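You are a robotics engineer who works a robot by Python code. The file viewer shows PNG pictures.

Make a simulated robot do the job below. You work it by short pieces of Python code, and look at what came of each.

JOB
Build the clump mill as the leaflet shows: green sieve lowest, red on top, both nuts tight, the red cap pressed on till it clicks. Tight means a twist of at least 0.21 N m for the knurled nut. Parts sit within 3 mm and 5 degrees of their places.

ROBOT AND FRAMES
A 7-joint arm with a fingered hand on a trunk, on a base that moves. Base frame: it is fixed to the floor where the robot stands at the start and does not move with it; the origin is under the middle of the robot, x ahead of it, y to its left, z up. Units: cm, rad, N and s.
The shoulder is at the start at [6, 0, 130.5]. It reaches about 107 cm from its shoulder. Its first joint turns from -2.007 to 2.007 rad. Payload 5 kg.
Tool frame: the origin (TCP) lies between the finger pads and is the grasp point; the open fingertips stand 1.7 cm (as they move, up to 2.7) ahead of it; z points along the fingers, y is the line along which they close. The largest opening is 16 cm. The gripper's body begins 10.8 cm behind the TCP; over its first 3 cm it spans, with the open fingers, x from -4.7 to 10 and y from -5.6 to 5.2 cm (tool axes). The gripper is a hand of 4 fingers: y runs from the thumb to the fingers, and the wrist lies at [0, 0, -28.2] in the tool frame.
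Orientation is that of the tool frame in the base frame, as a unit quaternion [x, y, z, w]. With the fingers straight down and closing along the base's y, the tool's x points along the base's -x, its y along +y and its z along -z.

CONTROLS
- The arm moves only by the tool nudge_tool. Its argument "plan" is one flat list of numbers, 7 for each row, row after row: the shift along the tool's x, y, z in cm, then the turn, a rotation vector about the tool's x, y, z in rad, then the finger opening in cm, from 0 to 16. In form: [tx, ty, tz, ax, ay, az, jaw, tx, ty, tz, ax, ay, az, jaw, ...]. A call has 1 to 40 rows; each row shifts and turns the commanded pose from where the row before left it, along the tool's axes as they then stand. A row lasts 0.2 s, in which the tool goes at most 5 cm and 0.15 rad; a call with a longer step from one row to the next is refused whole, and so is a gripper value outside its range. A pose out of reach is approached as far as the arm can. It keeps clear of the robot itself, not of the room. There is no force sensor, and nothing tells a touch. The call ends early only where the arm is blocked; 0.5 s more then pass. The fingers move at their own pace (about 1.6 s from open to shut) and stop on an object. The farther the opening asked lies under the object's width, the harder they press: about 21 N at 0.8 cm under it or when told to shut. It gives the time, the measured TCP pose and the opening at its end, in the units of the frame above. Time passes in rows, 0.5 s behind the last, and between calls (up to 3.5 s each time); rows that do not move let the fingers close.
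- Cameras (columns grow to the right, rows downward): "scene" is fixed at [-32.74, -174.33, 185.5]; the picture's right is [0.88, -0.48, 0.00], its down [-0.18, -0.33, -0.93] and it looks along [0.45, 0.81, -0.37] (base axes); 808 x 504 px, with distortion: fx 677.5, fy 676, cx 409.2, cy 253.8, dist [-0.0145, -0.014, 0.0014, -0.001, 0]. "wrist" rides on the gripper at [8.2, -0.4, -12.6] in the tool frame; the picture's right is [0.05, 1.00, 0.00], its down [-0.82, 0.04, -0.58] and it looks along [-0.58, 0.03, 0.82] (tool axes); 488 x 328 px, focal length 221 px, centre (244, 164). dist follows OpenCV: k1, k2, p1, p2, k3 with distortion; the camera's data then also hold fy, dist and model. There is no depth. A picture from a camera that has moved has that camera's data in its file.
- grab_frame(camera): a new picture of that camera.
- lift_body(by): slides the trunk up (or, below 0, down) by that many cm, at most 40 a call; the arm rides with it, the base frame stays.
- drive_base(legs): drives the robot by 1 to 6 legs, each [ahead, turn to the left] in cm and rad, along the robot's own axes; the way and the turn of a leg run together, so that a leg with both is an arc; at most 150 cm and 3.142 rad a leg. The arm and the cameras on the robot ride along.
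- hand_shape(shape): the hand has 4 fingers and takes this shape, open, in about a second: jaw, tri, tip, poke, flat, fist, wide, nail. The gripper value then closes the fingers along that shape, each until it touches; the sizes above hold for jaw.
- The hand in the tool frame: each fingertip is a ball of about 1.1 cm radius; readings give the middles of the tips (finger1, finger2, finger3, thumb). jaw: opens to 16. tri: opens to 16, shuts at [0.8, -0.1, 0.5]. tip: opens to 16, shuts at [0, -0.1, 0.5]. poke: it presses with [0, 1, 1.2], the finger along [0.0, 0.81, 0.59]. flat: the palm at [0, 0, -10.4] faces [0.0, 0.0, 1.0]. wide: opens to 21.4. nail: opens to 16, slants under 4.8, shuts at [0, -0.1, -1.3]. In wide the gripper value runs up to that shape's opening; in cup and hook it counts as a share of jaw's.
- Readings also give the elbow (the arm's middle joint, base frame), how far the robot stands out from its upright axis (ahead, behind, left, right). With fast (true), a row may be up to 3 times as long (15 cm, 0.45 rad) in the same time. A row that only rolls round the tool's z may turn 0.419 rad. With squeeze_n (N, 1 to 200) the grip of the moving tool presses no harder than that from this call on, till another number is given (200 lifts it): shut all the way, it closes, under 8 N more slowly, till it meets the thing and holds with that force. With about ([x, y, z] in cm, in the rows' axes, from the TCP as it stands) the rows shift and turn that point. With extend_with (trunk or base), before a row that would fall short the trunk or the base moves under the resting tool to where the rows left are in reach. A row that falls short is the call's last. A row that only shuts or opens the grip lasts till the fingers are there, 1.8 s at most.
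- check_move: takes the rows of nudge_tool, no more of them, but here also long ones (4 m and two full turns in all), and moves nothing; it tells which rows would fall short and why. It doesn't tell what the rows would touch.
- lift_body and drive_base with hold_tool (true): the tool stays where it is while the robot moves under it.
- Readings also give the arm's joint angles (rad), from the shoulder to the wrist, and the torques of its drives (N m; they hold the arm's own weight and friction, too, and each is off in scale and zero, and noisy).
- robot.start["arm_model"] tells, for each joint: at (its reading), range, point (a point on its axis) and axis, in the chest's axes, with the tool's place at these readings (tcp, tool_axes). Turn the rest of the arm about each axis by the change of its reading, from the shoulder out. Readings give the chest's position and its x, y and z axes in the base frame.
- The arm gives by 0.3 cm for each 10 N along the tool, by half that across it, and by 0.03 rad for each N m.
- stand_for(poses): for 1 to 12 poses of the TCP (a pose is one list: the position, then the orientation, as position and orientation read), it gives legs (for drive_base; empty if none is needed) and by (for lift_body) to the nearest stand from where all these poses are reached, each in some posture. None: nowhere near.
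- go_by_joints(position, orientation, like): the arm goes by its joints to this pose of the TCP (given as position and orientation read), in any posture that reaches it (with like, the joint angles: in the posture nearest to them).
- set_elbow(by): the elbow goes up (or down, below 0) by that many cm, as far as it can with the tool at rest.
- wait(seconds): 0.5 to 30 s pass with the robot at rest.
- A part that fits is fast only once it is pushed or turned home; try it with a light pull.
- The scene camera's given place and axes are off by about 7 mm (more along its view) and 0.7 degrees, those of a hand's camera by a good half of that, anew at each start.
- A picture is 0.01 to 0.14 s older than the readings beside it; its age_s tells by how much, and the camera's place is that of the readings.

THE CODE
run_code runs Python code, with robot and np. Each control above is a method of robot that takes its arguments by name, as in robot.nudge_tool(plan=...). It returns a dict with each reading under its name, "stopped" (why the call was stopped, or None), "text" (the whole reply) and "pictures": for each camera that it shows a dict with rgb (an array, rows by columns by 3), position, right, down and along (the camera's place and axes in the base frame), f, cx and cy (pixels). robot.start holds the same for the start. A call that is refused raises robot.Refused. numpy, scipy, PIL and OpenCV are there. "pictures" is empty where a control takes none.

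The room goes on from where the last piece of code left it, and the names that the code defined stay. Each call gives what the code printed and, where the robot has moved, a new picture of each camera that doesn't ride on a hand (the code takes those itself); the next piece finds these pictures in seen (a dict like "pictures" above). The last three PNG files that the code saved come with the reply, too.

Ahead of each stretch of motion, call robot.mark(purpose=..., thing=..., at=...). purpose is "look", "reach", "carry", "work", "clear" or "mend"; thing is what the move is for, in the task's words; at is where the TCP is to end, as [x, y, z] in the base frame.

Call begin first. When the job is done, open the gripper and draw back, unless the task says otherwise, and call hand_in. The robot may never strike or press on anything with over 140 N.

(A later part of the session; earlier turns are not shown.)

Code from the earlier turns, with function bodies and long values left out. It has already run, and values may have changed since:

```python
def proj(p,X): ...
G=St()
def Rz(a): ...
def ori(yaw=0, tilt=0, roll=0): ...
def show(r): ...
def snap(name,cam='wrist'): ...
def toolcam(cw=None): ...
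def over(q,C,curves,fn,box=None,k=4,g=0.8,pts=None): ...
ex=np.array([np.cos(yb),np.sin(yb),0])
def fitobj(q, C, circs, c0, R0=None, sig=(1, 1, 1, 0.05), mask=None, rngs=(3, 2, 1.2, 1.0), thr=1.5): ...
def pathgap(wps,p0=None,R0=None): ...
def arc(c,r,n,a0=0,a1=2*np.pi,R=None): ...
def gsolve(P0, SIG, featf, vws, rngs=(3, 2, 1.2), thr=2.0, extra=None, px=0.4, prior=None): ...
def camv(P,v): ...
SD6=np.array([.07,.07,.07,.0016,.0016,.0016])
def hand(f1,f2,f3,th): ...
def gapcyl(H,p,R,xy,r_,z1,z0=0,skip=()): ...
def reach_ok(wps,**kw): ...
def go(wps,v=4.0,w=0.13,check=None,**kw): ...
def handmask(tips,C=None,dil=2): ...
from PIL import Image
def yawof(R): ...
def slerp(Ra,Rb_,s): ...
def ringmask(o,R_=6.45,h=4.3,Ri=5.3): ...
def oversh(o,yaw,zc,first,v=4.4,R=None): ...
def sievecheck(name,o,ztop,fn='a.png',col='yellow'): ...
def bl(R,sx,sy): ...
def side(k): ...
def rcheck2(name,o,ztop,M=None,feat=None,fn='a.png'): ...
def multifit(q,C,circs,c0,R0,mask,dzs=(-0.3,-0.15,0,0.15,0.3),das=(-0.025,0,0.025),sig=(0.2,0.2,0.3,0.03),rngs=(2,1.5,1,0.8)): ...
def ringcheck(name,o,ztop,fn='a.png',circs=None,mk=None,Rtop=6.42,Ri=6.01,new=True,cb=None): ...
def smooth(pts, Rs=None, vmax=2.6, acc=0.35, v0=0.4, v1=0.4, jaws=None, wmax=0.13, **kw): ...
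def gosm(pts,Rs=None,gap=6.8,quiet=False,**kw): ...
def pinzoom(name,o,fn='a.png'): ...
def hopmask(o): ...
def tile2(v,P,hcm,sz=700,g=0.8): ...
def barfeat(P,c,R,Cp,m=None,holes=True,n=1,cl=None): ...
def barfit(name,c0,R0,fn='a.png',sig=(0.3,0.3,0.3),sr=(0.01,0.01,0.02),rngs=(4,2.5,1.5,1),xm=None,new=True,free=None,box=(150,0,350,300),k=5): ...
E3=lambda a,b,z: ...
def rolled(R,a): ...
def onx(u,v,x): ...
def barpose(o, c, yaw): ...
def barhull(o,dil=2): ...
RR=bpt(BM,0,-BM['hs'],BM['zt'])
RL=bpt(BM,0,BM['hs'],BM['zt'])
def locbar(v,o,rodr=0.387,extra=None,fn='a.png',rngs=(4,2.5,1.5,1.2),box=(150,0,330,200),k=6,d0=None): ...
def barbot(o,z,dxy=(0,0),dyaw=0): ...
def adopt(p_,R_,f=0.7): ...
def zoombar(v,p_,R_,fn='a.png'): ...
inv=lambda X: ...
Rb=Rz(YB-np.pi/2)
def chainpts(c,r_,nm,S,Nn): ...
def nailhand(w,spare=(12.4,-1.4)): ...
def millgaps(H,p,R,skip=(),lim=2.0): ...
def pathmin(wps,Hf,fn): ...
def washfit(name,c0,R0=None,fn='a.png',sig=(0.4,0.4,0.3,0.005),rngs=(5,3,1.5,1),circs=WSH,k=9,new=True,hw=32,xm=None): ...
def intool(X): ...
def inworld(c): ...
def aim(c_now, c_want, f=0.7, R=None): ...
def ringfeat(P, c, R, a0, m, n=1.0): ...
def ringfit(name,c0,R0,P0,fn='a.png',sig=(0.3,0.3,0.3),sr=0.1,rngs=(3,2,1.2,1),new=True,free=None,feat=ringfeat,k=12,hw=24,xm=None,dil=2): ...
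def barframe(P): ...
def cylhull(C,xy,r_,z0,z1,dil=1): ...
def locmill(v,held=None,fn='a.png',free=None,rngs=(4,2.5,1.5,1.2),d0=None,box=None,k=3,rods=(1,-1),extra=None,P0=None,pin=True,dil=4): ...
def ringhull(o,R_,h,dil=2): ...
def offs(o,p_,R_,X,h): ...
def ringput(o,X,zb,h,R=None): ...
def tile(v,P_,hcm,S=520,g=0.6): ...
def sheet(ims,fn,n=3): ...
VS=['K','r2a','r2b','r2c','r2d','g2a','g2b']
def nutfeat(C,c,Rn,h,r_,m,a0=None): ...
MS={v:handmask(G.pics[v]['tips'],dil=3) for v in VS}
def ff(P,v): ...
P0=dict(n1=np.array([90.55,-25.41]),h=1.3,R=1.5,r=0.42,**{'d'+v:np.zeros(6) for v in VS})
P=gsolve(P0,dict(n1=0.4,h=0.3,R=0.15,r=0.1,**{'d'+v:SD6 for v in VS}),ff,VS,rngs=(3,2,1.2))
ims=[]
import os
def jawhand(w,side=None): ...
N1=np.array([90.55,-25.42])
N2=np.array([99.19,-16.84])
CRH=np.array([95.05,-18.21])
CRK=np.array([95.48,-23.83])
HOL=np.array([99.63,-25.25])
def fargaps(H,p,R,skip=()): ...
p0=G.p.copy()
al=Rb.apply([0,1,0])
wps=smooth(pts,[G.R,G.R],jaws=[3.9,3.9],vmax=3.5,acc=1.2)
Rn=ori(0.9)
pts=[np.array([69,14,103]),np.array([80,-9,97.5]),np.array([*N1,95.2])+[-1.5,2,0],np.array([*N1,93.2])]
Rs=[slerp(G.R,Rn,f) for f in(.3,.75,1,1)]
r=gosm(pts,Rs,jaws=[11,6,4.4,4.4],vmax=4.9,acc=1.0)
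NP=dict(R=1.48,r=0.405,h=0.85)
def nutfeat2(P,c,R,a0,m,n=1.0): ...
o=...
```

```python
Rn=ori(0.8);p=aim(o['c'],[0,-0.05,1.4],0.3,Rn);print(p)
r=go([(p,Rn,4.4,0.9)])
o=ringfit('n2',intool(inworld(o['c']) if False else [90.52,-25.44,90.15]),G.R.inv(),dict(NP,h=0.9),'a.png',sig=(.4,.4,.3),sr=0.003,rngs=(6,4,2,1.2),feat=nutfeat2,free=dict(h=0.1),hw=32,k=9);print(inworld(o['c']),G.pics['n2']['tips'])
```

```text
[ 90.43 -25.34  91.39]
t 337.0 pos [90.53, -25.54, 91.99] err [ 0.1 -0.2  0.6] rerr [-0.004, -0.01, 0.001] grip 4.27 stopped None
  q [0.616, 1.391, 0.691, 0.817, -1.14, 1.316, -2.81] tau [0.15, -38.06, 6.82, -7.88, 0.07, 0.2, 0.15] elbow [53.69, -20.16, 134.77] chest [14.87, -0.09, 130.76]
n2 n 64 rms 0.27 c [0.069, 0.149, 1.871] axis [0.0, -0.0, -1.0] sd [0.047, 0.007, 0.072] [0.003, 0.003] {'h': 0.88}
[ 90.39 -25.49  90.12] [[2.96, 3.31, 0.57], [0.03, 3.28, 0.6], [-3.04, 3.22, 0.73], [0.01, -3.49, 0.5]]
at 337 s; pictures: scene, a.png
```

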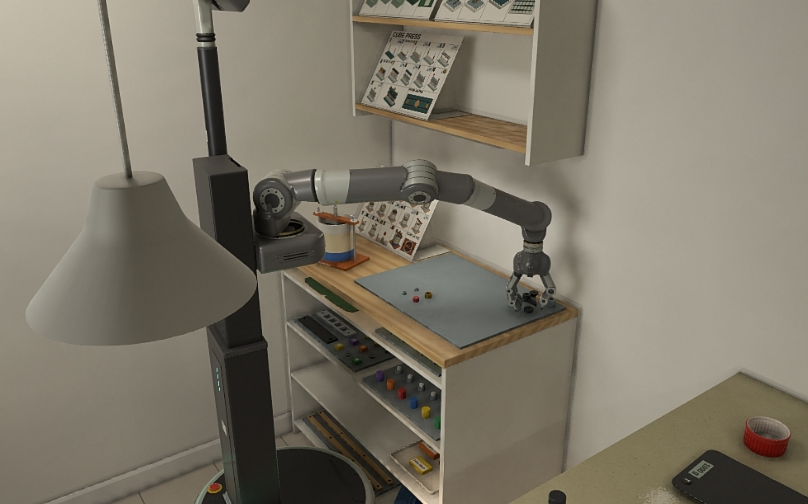

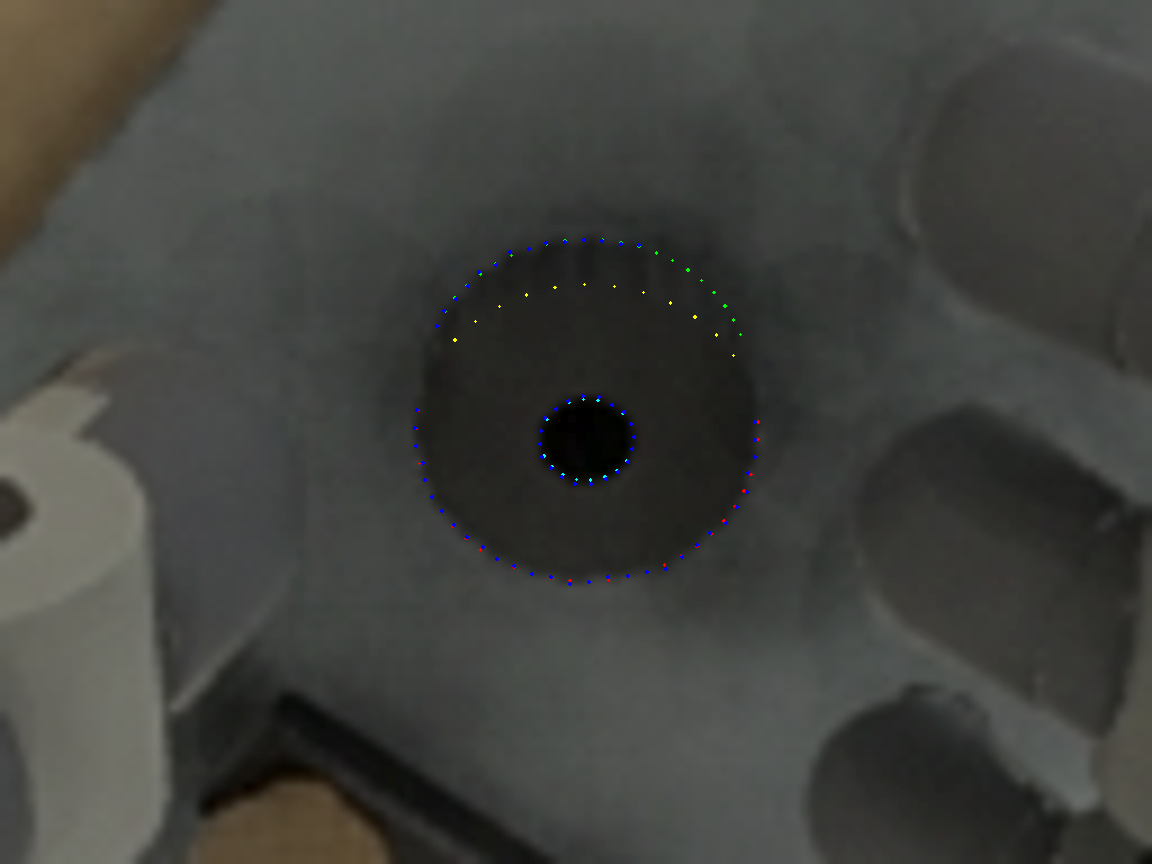

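```python
p=G.p+G.R.apply([0.06,0.17,1.25])
r=go([(p,Rn,4.4,0.42)])
NP=dict(R=1.48,r=0.405,h=0.9)
o=ringfit('n3',np.array([0,0,0.65]),G.R.inv(),NP,'a.png',sig=(.4,.4,.3),sr=0.003,rngs=(5,3,2,1.2),feat=nutfeat2,hw=32,k=9);print(inworld(o['c']),G.pics['n3']['tips'])
```

```text
t 338.2 pos [90.46, -25.47, 90.79] err [ 0.2  -0.21  0.65] rerr [-0.004, -0.01, 0.001] grip 4.27 stopped None
  q [0.614, 1.408, 0.686, 0.812, -1.138, 1.3, -2.805] tau [-0.14, -38.53, 6.15, -7.15, -0.09, -0.05, 0.17] elbow [54.15, -20.05, 134.08] chest [14.86, -0.1, 130.77]
n3 n 54 rms 0.26 c [-0.021, 0.019, 0.598] axis [-0.0, -0.0, -1.0] sd [0.034, 0.007, 0.054] [0.003, 0.003] {}
[ 90.47 -25.44  90.19] [[2.96, 3.31, 0.57], [0.03, 3.28, 0.6], [-3.04, 3.22, 0.73], [0.01, -3.49, 0.5]]
at 338 s; pictures: scene, a.png
```

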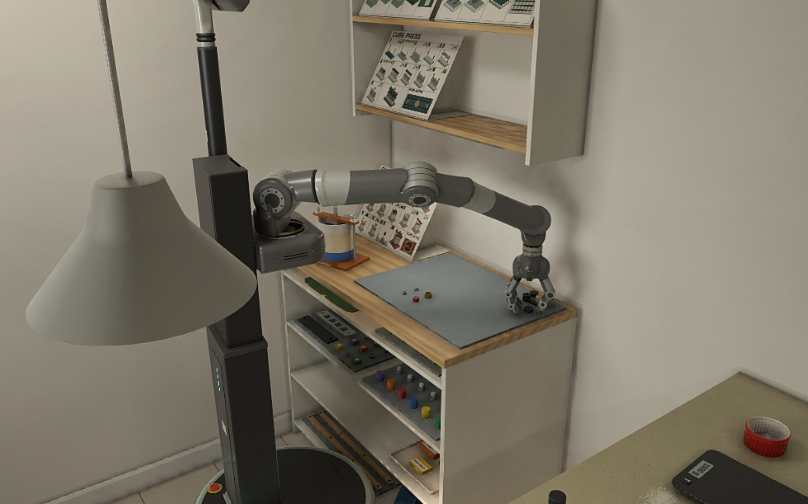

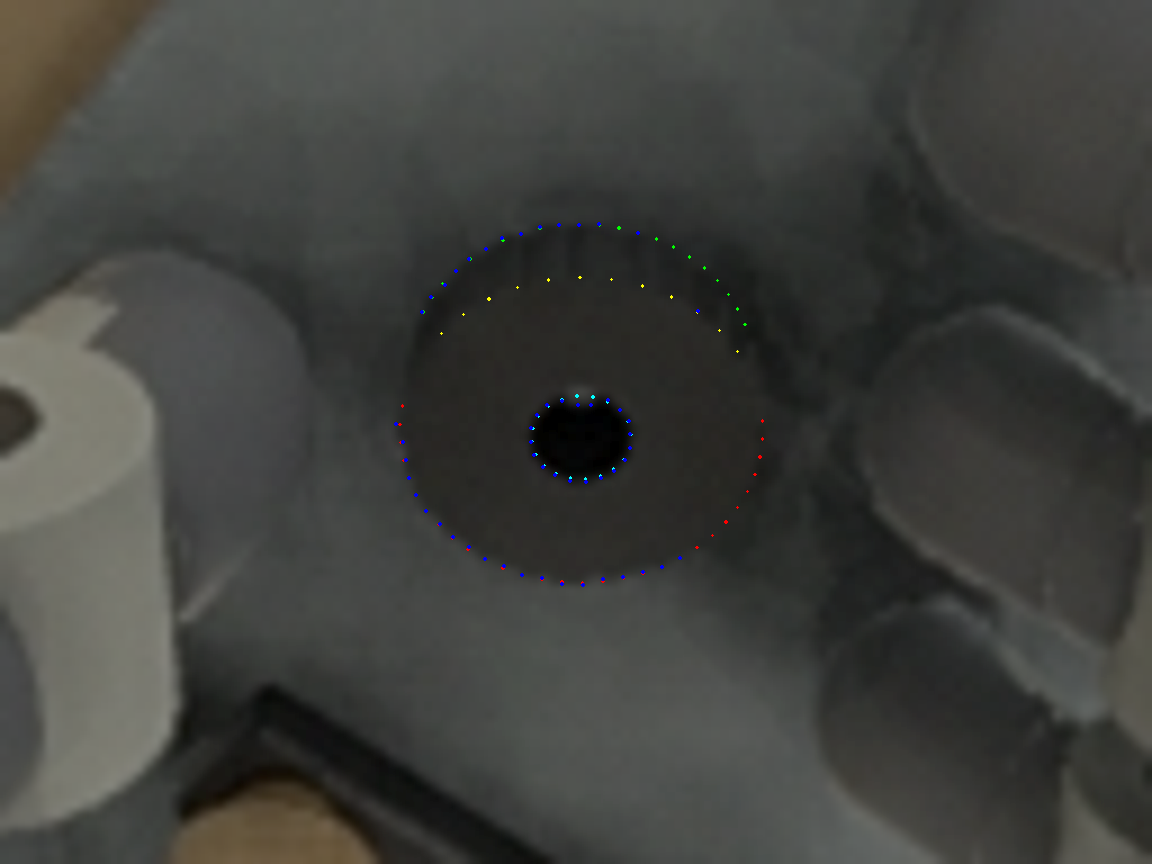

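```python
p=G.p+G.R.apply([-0.02,0,0.14]);R_=G.R
robot.mark(purpose='carry',thing='knurled nut',at=[51.5,52.6,109])
r=go([(p,R_,4.4),(p,R_,0)],hold=2,squeeze_n=7);print(snap('n4')['tips'])
r=go([(p+[0,0,0.7],R_,0,0.7),(p+[0,0,2.3],R_,0,0.8)])
o=ringfit('n5',o['c'],o['R'],NP,'a.png',feat=nutfeat2,hw=32,k=9);print(G.pics['n5']['tips'])
```

```text
t 339.9 pos [90.46, -25.46, 90.8] err [ 0.18 -0.21  0.8 ] rerr [-0.004, -0.01, 0.001] grip 1.54 stopped None
  q [0.614, 1.408, 0.686, 0.812, -1.138, 1.299, -2.805] tau [1.33, -36.58, 6.55, -7.1, -0.01, 0.02, 0.12] elbow [54.15, -20.05, 134.08] chest [14.84, -0.08, 130.76]
[[2.99, 1.4, 0.56], [-0.01, 2.6, 0.74], [-2.95, 1.06, 0.74], [0.06, -2.39, 0.5]]
t 340.9 pos [90.46, -25.46, 93.09] err [ 0.18 -0.21  0.79] rerr [-0.006, -0.011, 0.001] grip 1.24 stopped None
  q [0.623, 1.365, 0.686, 0.846, -1.129, 1.314, -2.803] tau [0.53, -37.95, 6.43, -8.07, -0.07, 0.2, 0.09] elbow [53.31, -19.98, 135.49] chest [14.87, -0.09, 130.76]
n5 n 21 rms 0.22 c [0.055, 0.365, 0.742] axis [0.242, -0.148, -0.959] sd [0.064, 0.025, 0.098] [0.027, 0.058] {}
[[2.97, 0.72, 0.53], [0.03, 2.72, 0.72], [-2.98, 0.27, 0.52], [-0.05, -2.15, 0.41]]
at 341 s; pictures: scene, a.png
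```

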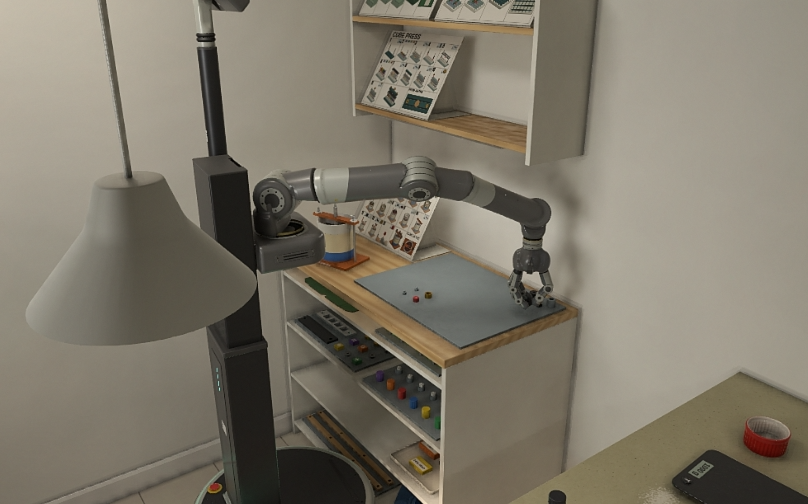

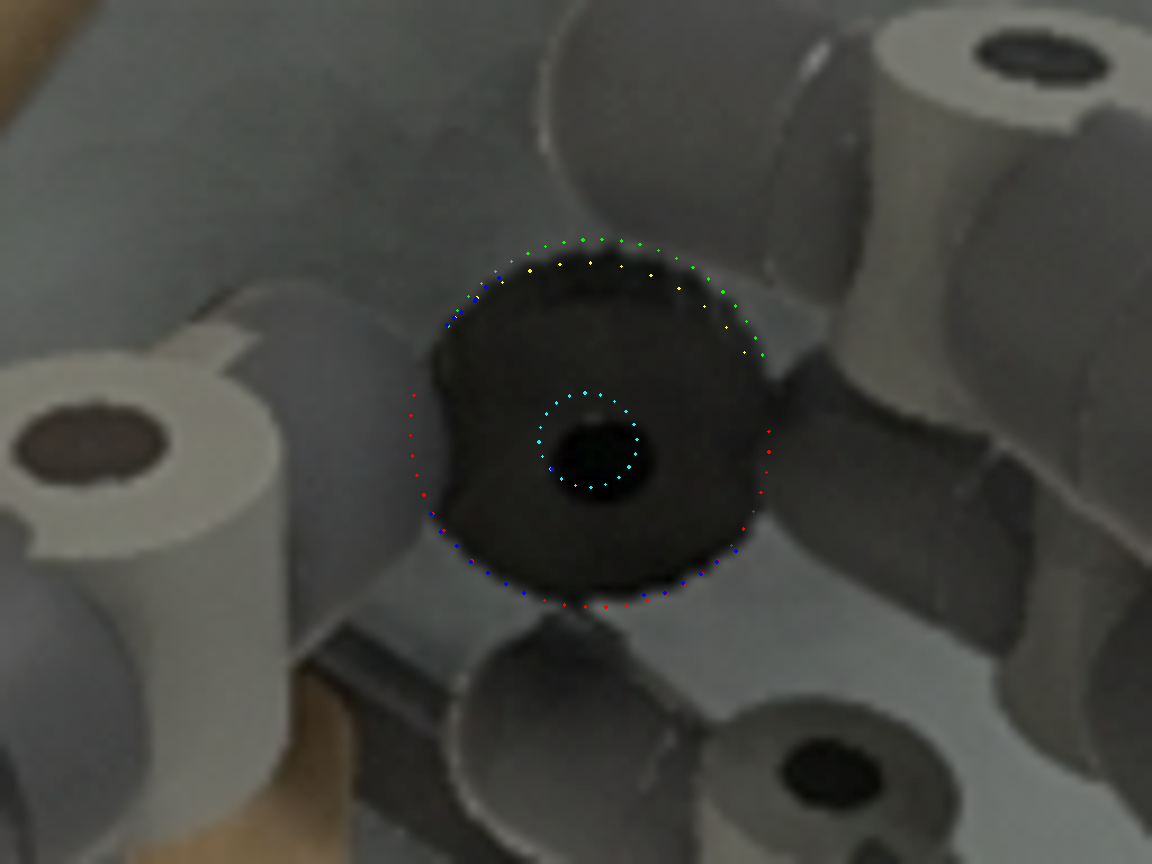

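```python
o=ringfit('n5',np.array([-0.05,0.47,0.6]),G.R.inv(),NP,None,feat=nutfeat2,hw=32,k=9,new=False,dil=0,rngs=(2.5,1.5,1))
q=G.pics['n5'];T=toolcam();qq=dict(q,rgb=(255*(q['rgb']/255.)**0.55).astype(np.uint8))
cl=o['R'].inv().apply(T['position']-o['c']);over(qq,T,[f[0] for f in nutfeat2(NP,o['c'],o['R'],np.arctan2(cl[1],cl[0]),None)],'a.png',(200,105,300,185),12,pts=o['P']['_pts']['n5'])
```

```text
n5 n 43 rms 0.19 c [-0.107, 0.482, 0.663] axis [-0.027, 0.032, -0.999] sd [0.045, 0.012, 0.074] [0.019, 0.021] {}
at 341 s; pictures: a.png
```

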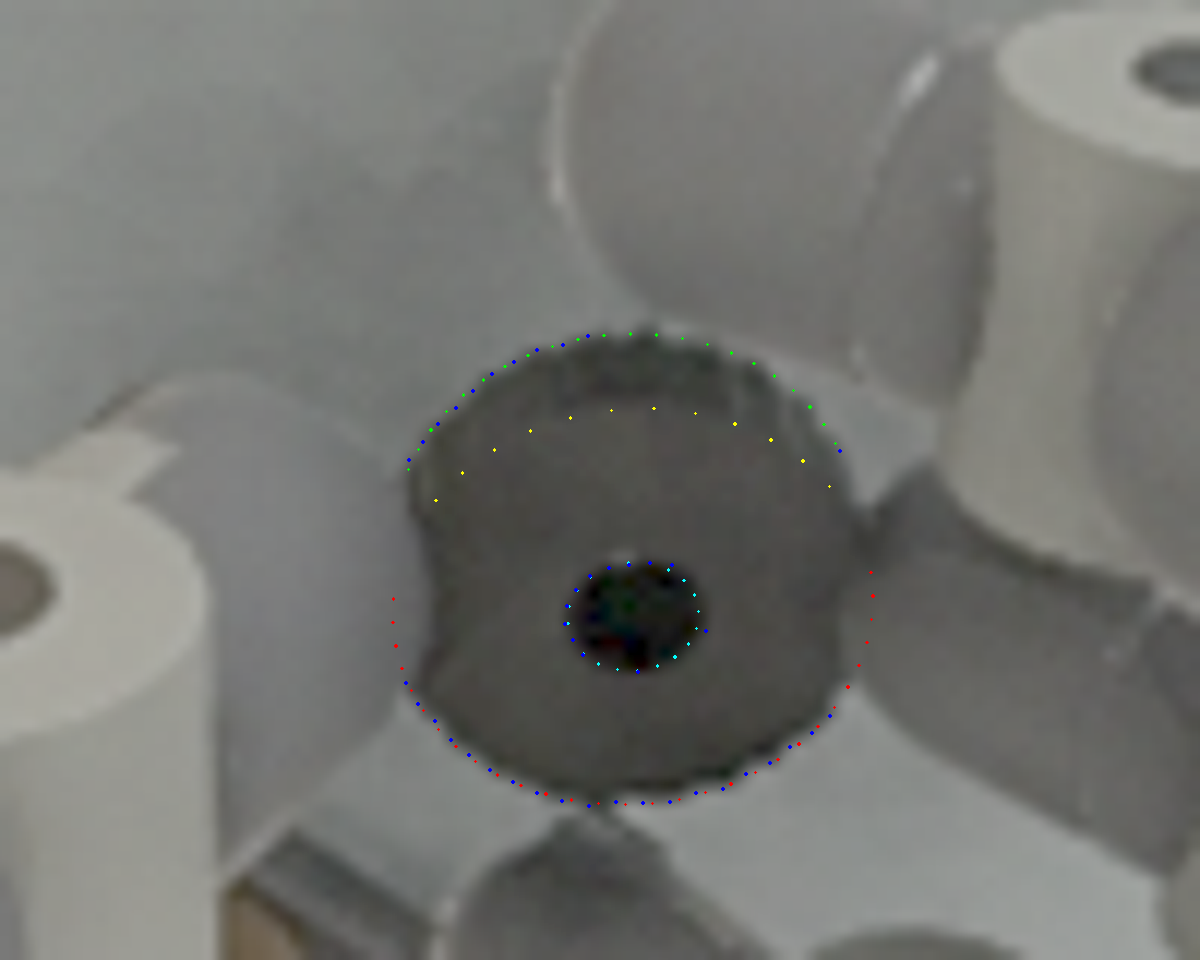

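```python
Re=ori(2.45);p0=G.p.copy();G.p=G.p+np.array([0,0,0.0])
pe=np.array([*RL[:2],107.27+1.1+1.4])-Re.apply(o['c'])
pts=[np.array([88,-21.5,95.3]),np.array([78,0,98.5]),np.array([65,24,108]),np.array([57,41,113.6]),pe+[0.6,-1.4,2.6],pe]
Rs=[ori(y_) for y_ in(0.82,1.1,1.7,2.15,2.42,2.45)]
wps=smooth(pts,Rs,vmax=4.0,acc=0.55);H=jawhand(2.6,0.5)
print(len(wps),pathmin(wps,H,millgaps),pathgap(wps)[0].min(),reach_ok(wps[1::2]+wps[-1:]))
r=gosm(pts,Rs,vmax=4.0,acc=0.55)
def nutshow(name,o,fn='a.png',box=(200,105,300,185)):
    q=G.pics[name];T=toolcam();qq=dict(q,rgb=(255*(q['rgb']/255.)**0.55).astype(np.uint8))
    cl=o['R'].inv().apply(T['position']-o['c']);over(qq,T,[f[0] for f in nutfeat2(NP,o['c'],o['R'],np.arctan2(cl[1],cl[0]),None)],fn,box,12,pts=o['P']['_pts'][name])
o=ringfit('n6',o['c'],o['R'],NP,None,feat=nutfeat2,dil=0,rngs=(3,2,1.2,1));nutshow('n6',o);print(G.pics['n6']['tips'])
p_,R_=locmill('n6',ringhull(o,1.5,1.4),fn='b.png');offs(o,p_,R_,RL,1.4)
```

```text
30 {'shaft': (1.8, 'f1', 25), 'rodL': (1.8, 'f2', 29)} 9.3 (True, 'every row is in reach\nfingertips at the last pose, as now bent (base frame): [[53.7, 50.2, 110.0], [50.1, 50.7, 109.7], [49.3, 54.4, 109.9], [53.2, 54.4, 110.0]]')
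30 rows, shelf 9.3
t 347.5 pos [51.97, 52.8, 110.48] err [ 0.08 -0.11  0.05] rerr [-0.006, -0.004, 0.0] grip 1.17 stopped None
  q [-0.374, 0.962, 1.07, 1.529, -1.297, 1.415, -2.813] tau [1.33, -28.57, 11.65, -6.79, 0.05, 0.12, 0.22] elbow [50.06, 15.32, 151.0] chest [14.88, 0.08, 130.48]
n6 n 46 rms 0.21 c [-0.16, 0.403, 0.744] axis [-0.022, 0.021, -1.0] sd [0.041, 0.013, 0.068] [0.015, 0.022] {}
[[2.97, 0.72, 0.53], [0.0, 2.54, 0.72], [-2.98, 0.27, 0.52], [0.01, -2.16, 0.44]]
loc n 92 rms 0.24 d [0.132, 0.118, -0.108, 0.001, 0.002, -0.0] sd [0.018, 0.016, 0.021, 0.001, 0.001, 0.002] {}
hole-rod in tool axes [-0.074, -0.082, -1.052] axis [-0.031, 0.002, 1.0] p-G.p [-0.06, 0.026, 0.033]
at 347 s; pictures: scene, a.png, b.png
```

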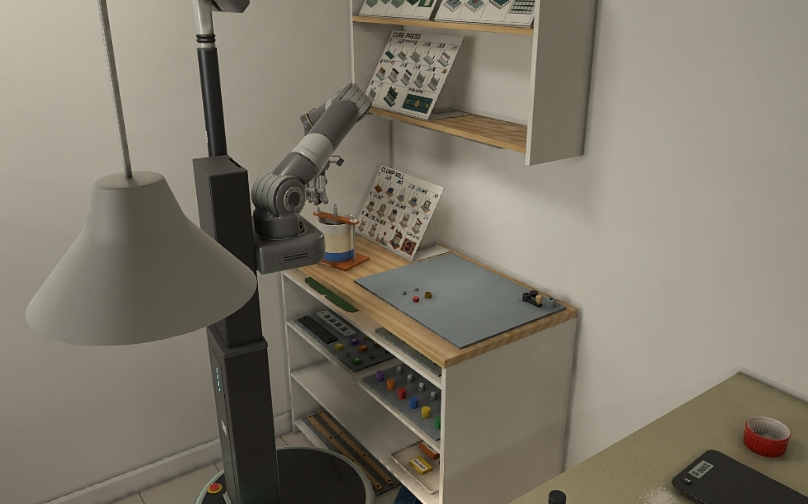

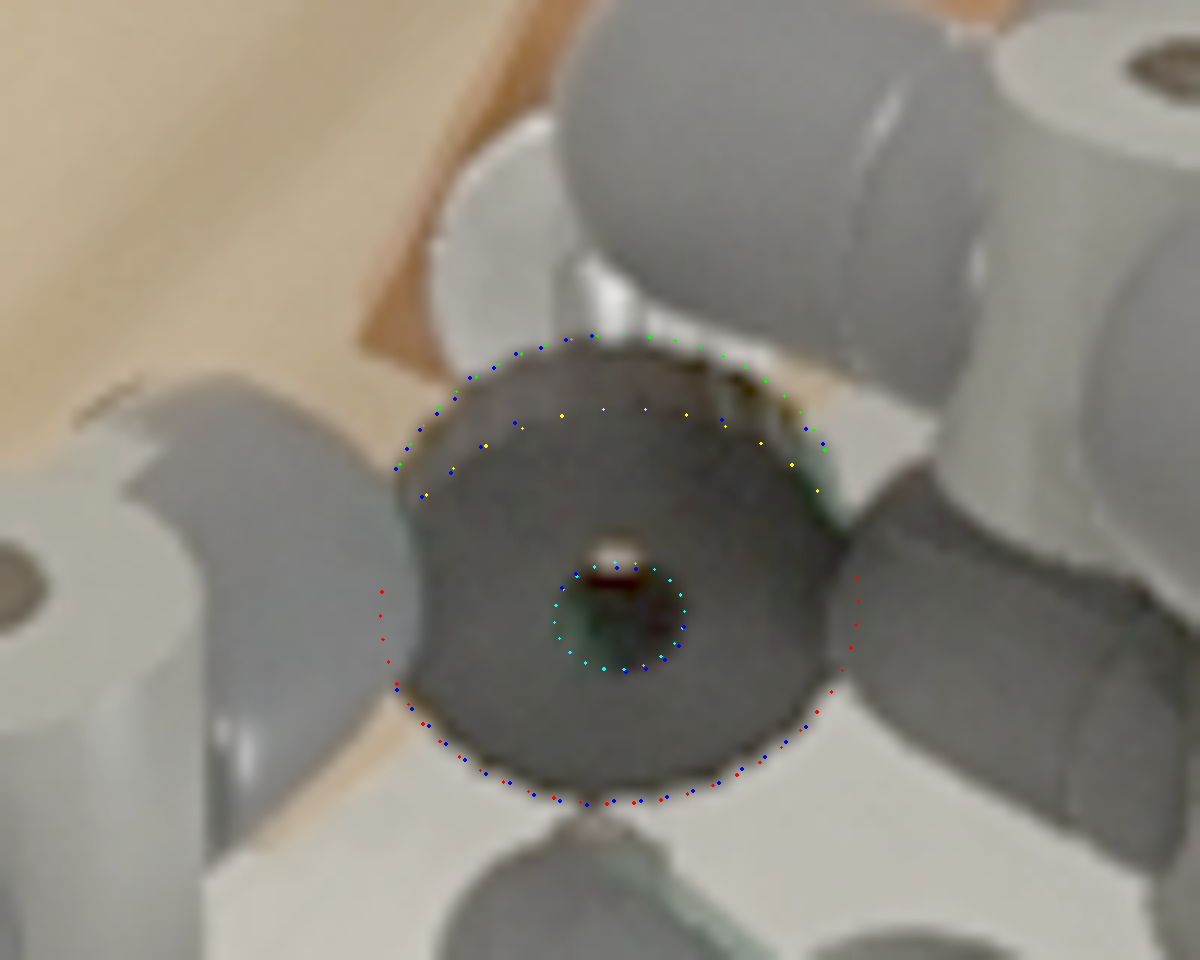

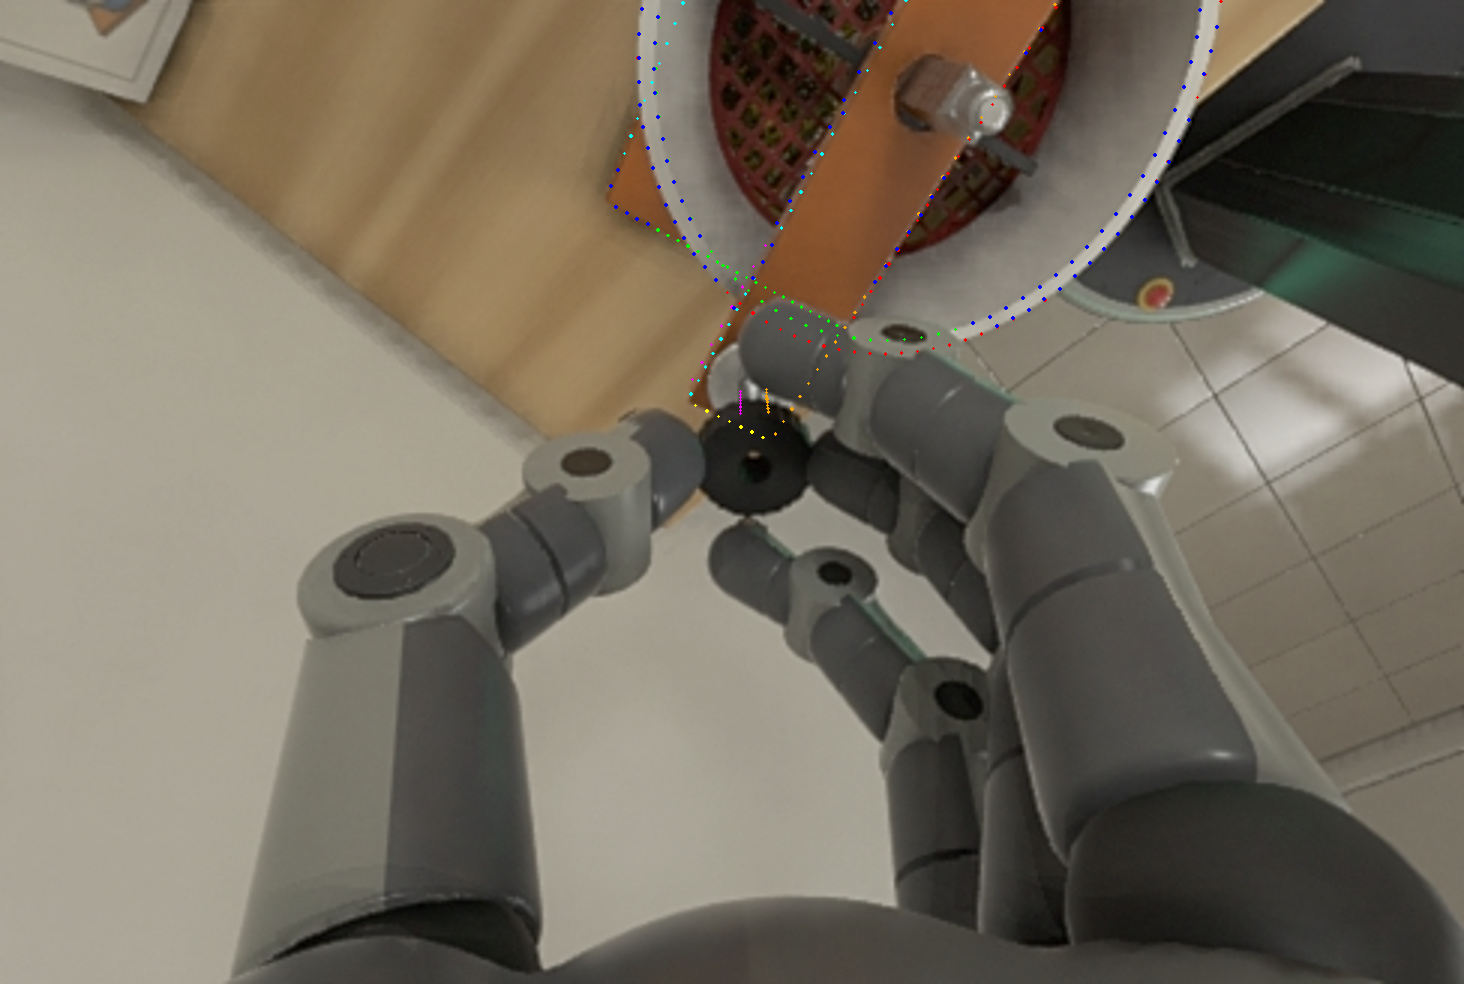

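```python
o=ringfit('n6',np.array([-0.085,0.41,0.62]),o['R'],NP,None,feat=nutfeat2,dil=0,rngs=(2,1.2,1),sig=(.3,.3,.03),new=False);offs(o,p_,R_,RL,1.4)
adopt(p_,R_,0.75);R1=G.R
def nutpos(o,X,ztop,R): return np.array([*X[:2],ztop])-R.apply(o['c']+o['R'].apply([0,0,-1.0])*[1,1,0])
r=go([(nutpos(o,RL,108.9,R1),R1,0,0.45),(nutpos(o,RL,108.15,R1),R1,0,0.25)])
o6=o
o=ringfit('n7',o['c'],o['R'],NP,None,feat=nutfeat2,dil=0,rngs=(4,3,2,1.2,1));nutshow('n7',o);print(G.pics['n7']['tips'])
p_,R_=locmill('n7',ringhull(o,1.5,1.4),fn=None);offs(o,p_,R_,RL,1.4)
```

```text
n6 n 44 rms 0.23 c [-0.11, 0.39, 0.628] axis [-0.06, 0.001, -0.998] sd [0.02, 0.014, 0.028] [0.013, 0.023] {}
hole-rod in tool axes [0.03, -0.066, -1.17] axis [-0.048, 0.042, 0.998] p-G.p [-0.06, 0.026, 0.033]
t 348.9 pos [51.82, 52.62, 108.8] err [ 0.03 -0.25  0.02] rerr [-0.001, -0.004, -0.001] grip 1.17 stopped None
  q [-0.375, 0.981, 1.056, 1.546, -1.306, 1.381, -2.786] tau [0.72, -28.18, 11.34, -5.47, 0.26, 0.49, 0.1] elbow [50.69, 15.42, 150.12] chest [14.89, 0.1, 130.48]
n7 n 50 rms 0.21 c [-0.115, 0.397, 0.682] axis [-0.012, 0.059, -0.998] sd [0.039, 0.01, 0.064] [0.014, 0.018] {}
[[2.97, 0.72, 0.53], [0.0, 2.54, 0.72], [-2.98, 0.27, 0.52], [0.01, -2.16, 0.44]]
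loc n 89 rms 0.28 d [-0.016, 0.144, -0.047, 0.001, 0.004, -0.0] sd [0.015, 0.015, 0.021, 0.001, 0.001, 0.002] {}
hole-rod in tool axes [-0.041, -0.008, 0.623] axis [-0.049, -0.034, 0.998] p-G.p [-0.039, -0.052, -0.048]
at 349 s; pictures: scene, a.png
```

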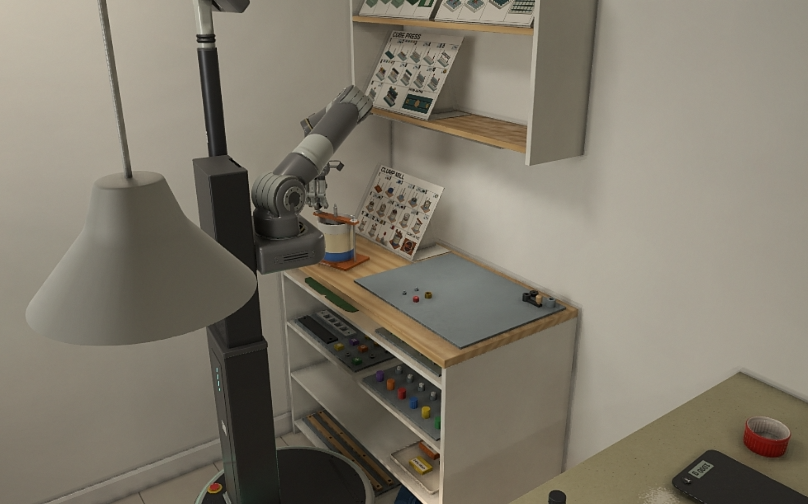

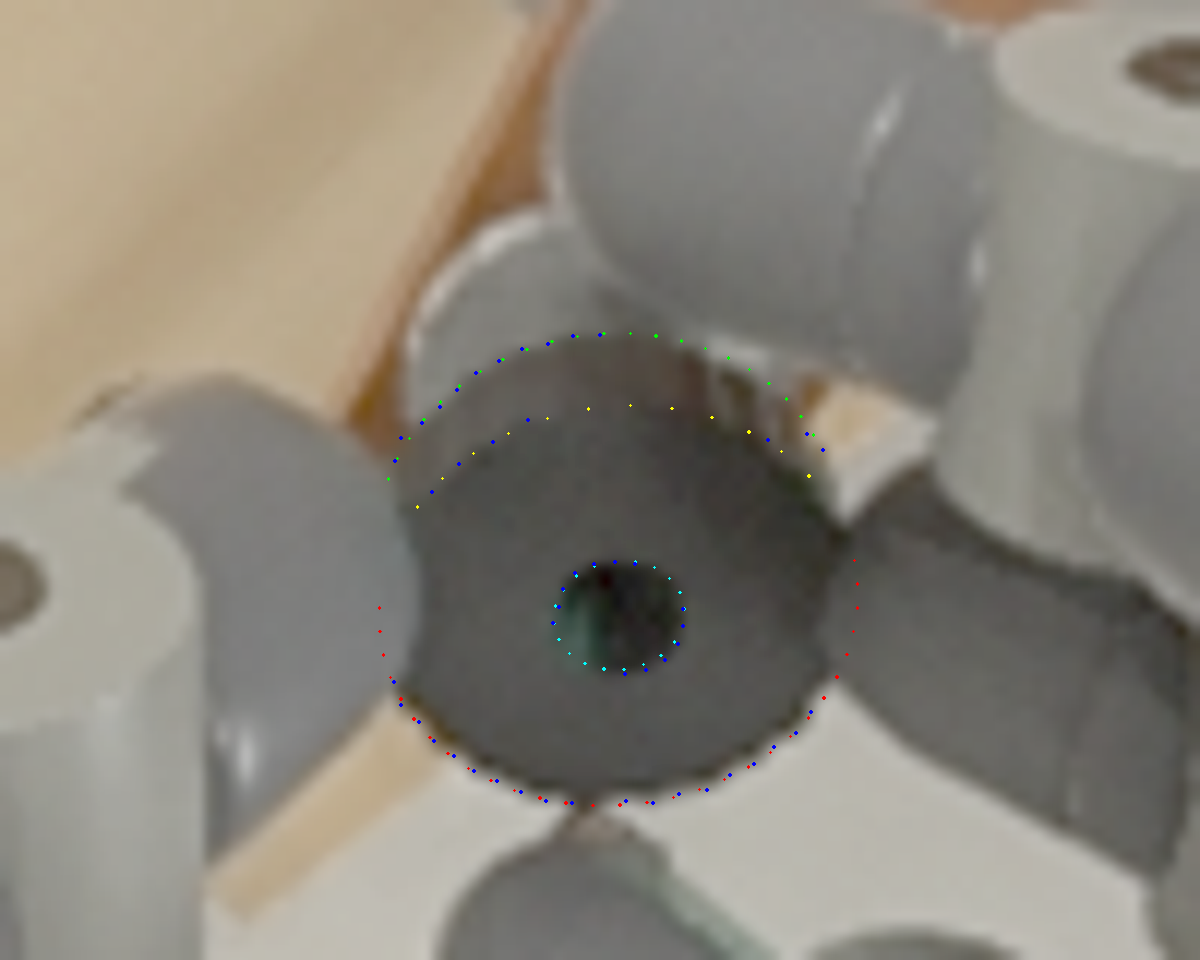

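```python
adopt(p_,R_,0.6);R1=G.R
def nutstate(name,X,fn='a.png',o0=None):
    global o,p_,R_
    o0=o if o0 is None else o0
    o=ringfit(name,o0['c'],o0['R'],NP,None,feat=nutfeat2,dil=0,rngs=(4,3,2,1.2,1))
    if fn: nutshow(name,o,fn)
    p_,R_=locmill(name,ringhull(o,1.5,1.4),fn=None)
    T=toolcam();d=R_.apply(o['c']-T['position']);cp=p_+R_.apply(T['position']);t=((X[:2]-cp[:2])@d[:2])/(d[:2]@d[:2])
    print(G.pics[name]['tips'],'\n nut top',(p_+R_.apply(o['c'])).round(2).tolist(),'top z if on the rod axis',(cp+t*d).round(2).tolist(),'TCP',p_.round(2).tolist(),'p-G.p',(p_-G.p).round(2).tolist())
r=go([(G.p+[0,0,-0.55],R1,0,0.2)])
nutstate('n8',RL)
```

```text
t 349.8 pos [51.85, 52.76, 108.25] err [ 0.09 -0.08  0.05] rerr [-0.002, -0.003, -0.0] grip 1.17 stopped None
  q [-0.379, 0.988, 1.049, 1.545, -1.307, 1.375, -2.782] tau [0.78, -29.12, 11.27, -6.76, 0.0, 0.23, 0.07] elbow [50.3, 15.76, 150.13] chest [14.88, 0.08, 130.48]
n8 n 50 rms 0.28 c [-0.067, 0.4, 0.617] axis [-0.021, 0.036, -0.999] sd [0.043, 0.011, 0.071] [0.014, 0.02] {}
loc n 89 rms 0.26 d [-0.021, 0.254, -0.097, 0.001, 0.004, -0.001] sd [0.015, 0.014, 0.021, 0.002, 0.001, 0.001] {}
[[2.97, 0.72, 0.53], [0.01, 2.6, 0.61], [-2.98, 0.27, 0.52], [0.01, -2.16, 0.44]] 
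 nut top [51.47, 52.59, 107.63] top z if on the rod axis [51.49, 52.58, 107.66] TCP [51.78, 52.86, 108.25] p-G.p [0.02, 0.02, 0.05]
at 350 s; pictures: scene, a.png
```

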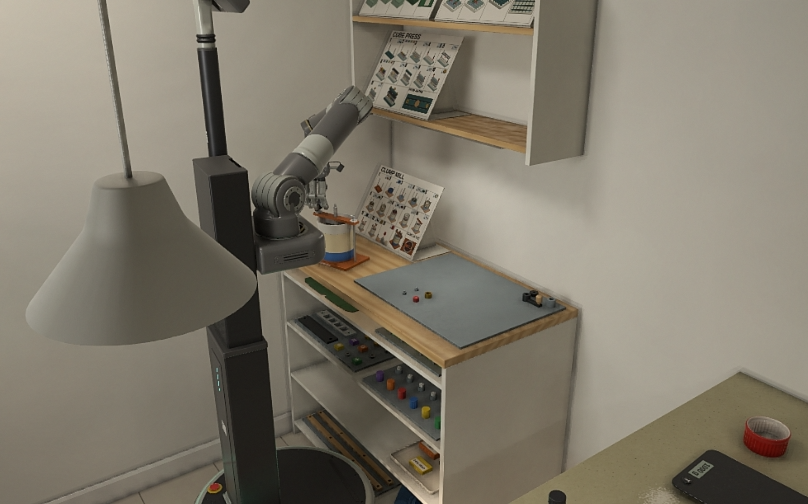

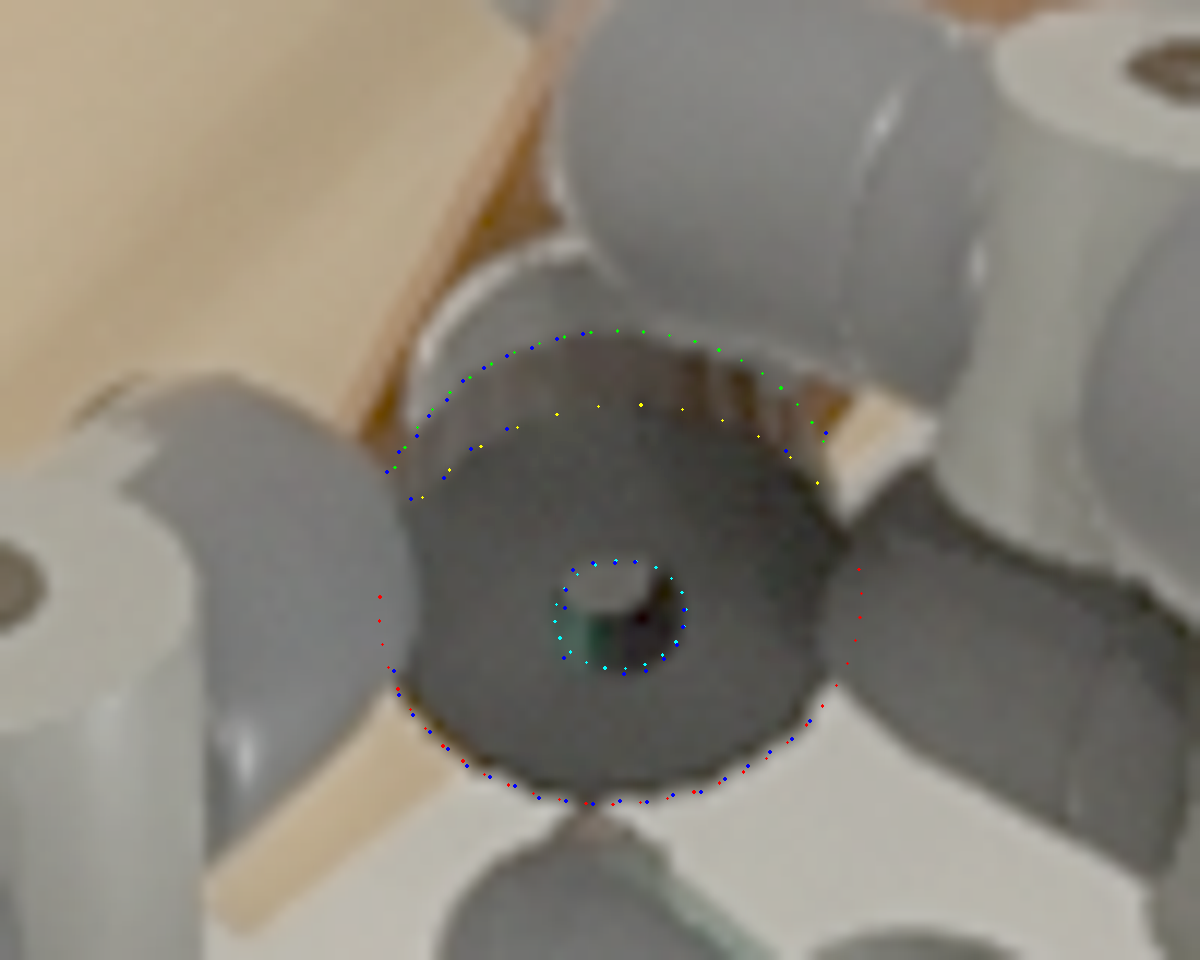

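```python
r=go([(G.p+[0,0,-0.42],G.R,0,0.2)])
nutstate('n9',RL)
```

```text
t 350.6 pos [51.76, 52.68, 107.81] err [-0.   -0.16  0.03] rerr [-0.002, -0.003, -0.0] grip 1.21 stopped None
  q [-0.379, 0.993, 1.047, 1.548, -1.309, 1.367, -2.777] tau [1.04, -27.79, 10.1, -5.9, 0.4, 0.67, 0.08] elbow [50.66, 15.64, 149.9] chest [14.88, 0.09, 130.48]
n9 n 35 rms 0.21 c [0.009, 0.358, 0.527] axis [0.033, 0.088, -0.996] sd [0.062, 0.011, 0.099] [0.016, 0.028] {}
loc n 89 rms 0.22 d [-0.042, 0.128, -0.061, 0.0, 0.004, -0.002] sd [0.014, 0.014, 0.02, 0.001, 0.001, 0.001] {}
[[2.97, 0.72, 0.53], [0.04, 2.52, 0.59], [-2.98, 0.27, 0.52], [-0.13, -2.28, 0.47]] 
 nut top [51.56, 52.55, 107.33] top z if on the rod axis [51.5, 52.6, 107.2] TCP [51.79, 52.83, 107.86] p-G.p [0.02, -0.01, 0.08]
at 351 s; pictures: scene, a.png
```

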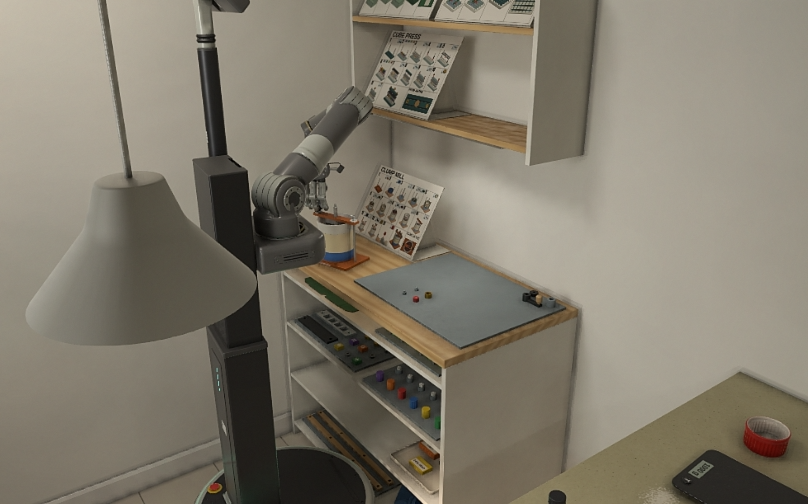

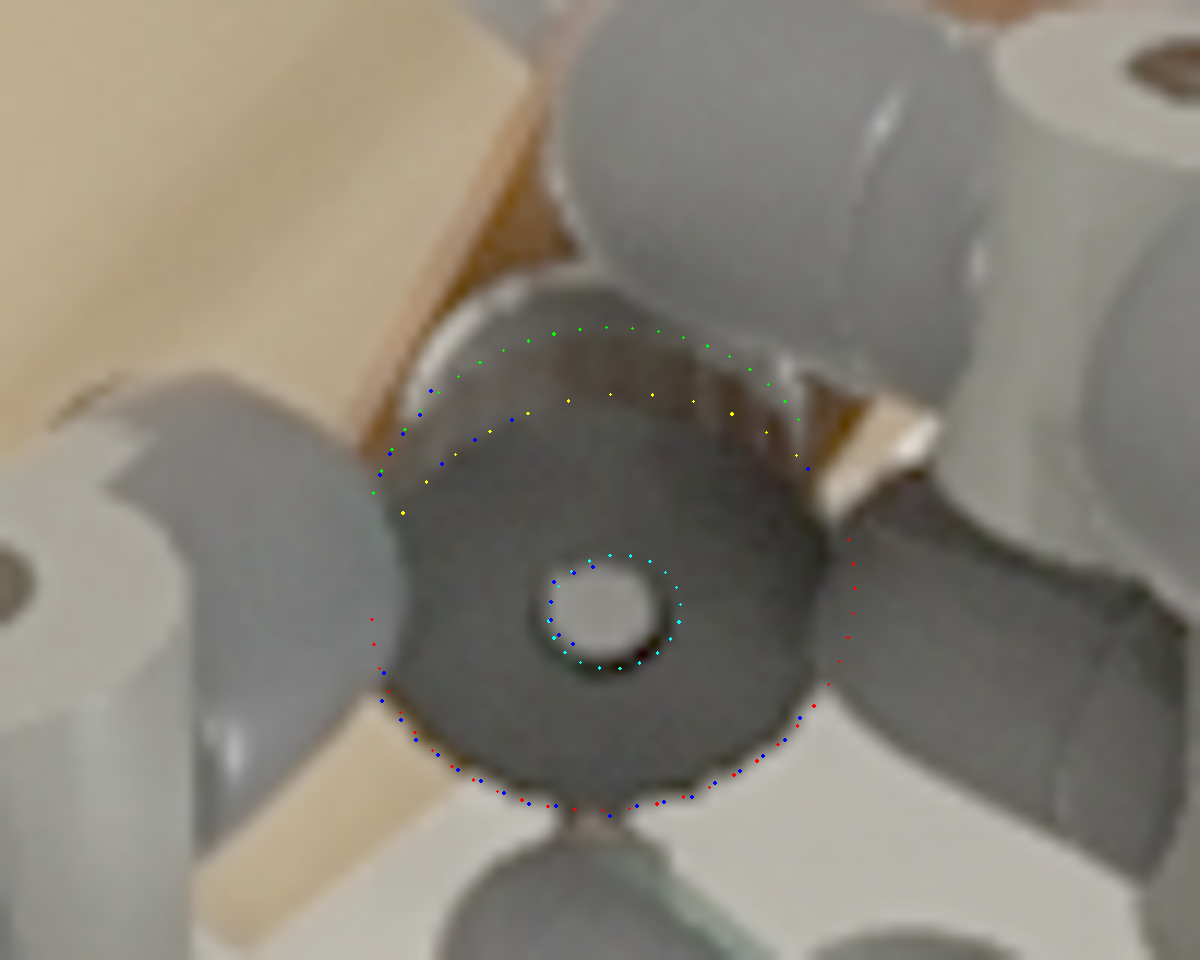

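```python
def rodtool(name,X,z=107.27,fn=None):
    q=G.pics[name];T=toolcam();c0=R_.inv().apply(np.array([*X[:2],z])-p_)
    f=fitobj(q,T,[(0,0.29,(-1,-1,-1))],c0,R_.inv(),sig=(0.3,0.3,0.02,0.001),rngs=(2.5,1.5,1));print('rod top in tool',f['c'].round(3).tolist(),'pred',c0.round(3).tolist(),f['n'])
    if fn: over(q,T,f['curves'],fn,(225,130,275,180),20,pts=f['pts'])
    return f['c']
cr=rodtool('n9',RL)
def twist(ang,dz,cax,step=0.3,shift=(0,0),jaw=0,**kw):
    # turn about the tool's z through cax (tool xy); ang>0 is clockwise from above
    n=int(np.ceil(abs(ang)/step))+1;w=np.ones(n);w[0]=w[-1]=0.5;w/=w.sum();plan=[];cax=np.array([cax[0],cax[1],0.])
    p,R=G.p.copy(),G.R
    for i in range(n):
        t=np.array([0,0,dz*w[i]])+(np.array([*shift,0]) if i==0 else 0);a=ang*w[i]
        plan+=[*t,0,0,a,jaw];c=p+R.apply(cax+t);R=R*Rz(a);p=c-R.apply(cax)
    r=robot.nudge_tool(plan=[float(x) for x in plan],about=[float(x) for x in cax],**kw);G.p,G.R,G.jaw,G.last=p,R,jaw,r;show(r);return r
robot.mark(purpose='work',thing='knurled nut',at=[51.5,52.6,107.5])
try: r=twist(2.8,0.1,(-0.1,0.38),shift=(0,-0.06))
except robot.Refused as e:
    print('refused',e);r=twist(2.8,0.1,(-0.1,0.38),shift=(0,-0.06),fast=True)
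nutstate('n10',RL,o0=dict(c=np.array([-0.1,0.36,0.6]),R=G.R.inv()))
```

```text
rod top in tool [-0.011, 0.266, 0.585] pred [-0.075, 0.356, 0.586] 12
t 353.1 pos [51.14, 52.2, 107.86] err [-0.12 -0.14  0.18] rerr [0.0, -0.006, -0.004] grip 1.22 stopped None
  q [-0.508, 0.843, 0.791, 1.574, -1.012, 1.196, -0.037] tau [0.84, -27.08, 8.46, -6.27, 0.3, 0.63, 0.06] elbow [46.28, 17.67, 154.34] chest [14.89, 0.08, 130.51]
n10 n 35 rms 0.25 c [0.223, 0.317, 0.038] axis [-0.07, -0.13, -0.989] sd [0.052, 0.014, 0.081] [0.019, 0.016] {}
loc n 102 rms 0.14 d [-0.122, -0.099, 0.003, 0.002, 0.001, -0.002] sd [0.015, 0.018, 0.014, 0.001, 0.001, 0.002] {}
[[2.97, 0.72, 0.53], [-0.06, 2.75, 0.59], [-2.98, 0.27, 0.52], [-0.01, -2.08, 0.43]] 
 nut top [51.23, 52.63, 107.7] top z if on the rod axis [51.49, 52.56, 107.29] TCP [51.33, 52.25, 107.73] p-G.p [0.07, -0.08, 0.06]
at 353 s; pictures: scene, a.png
```

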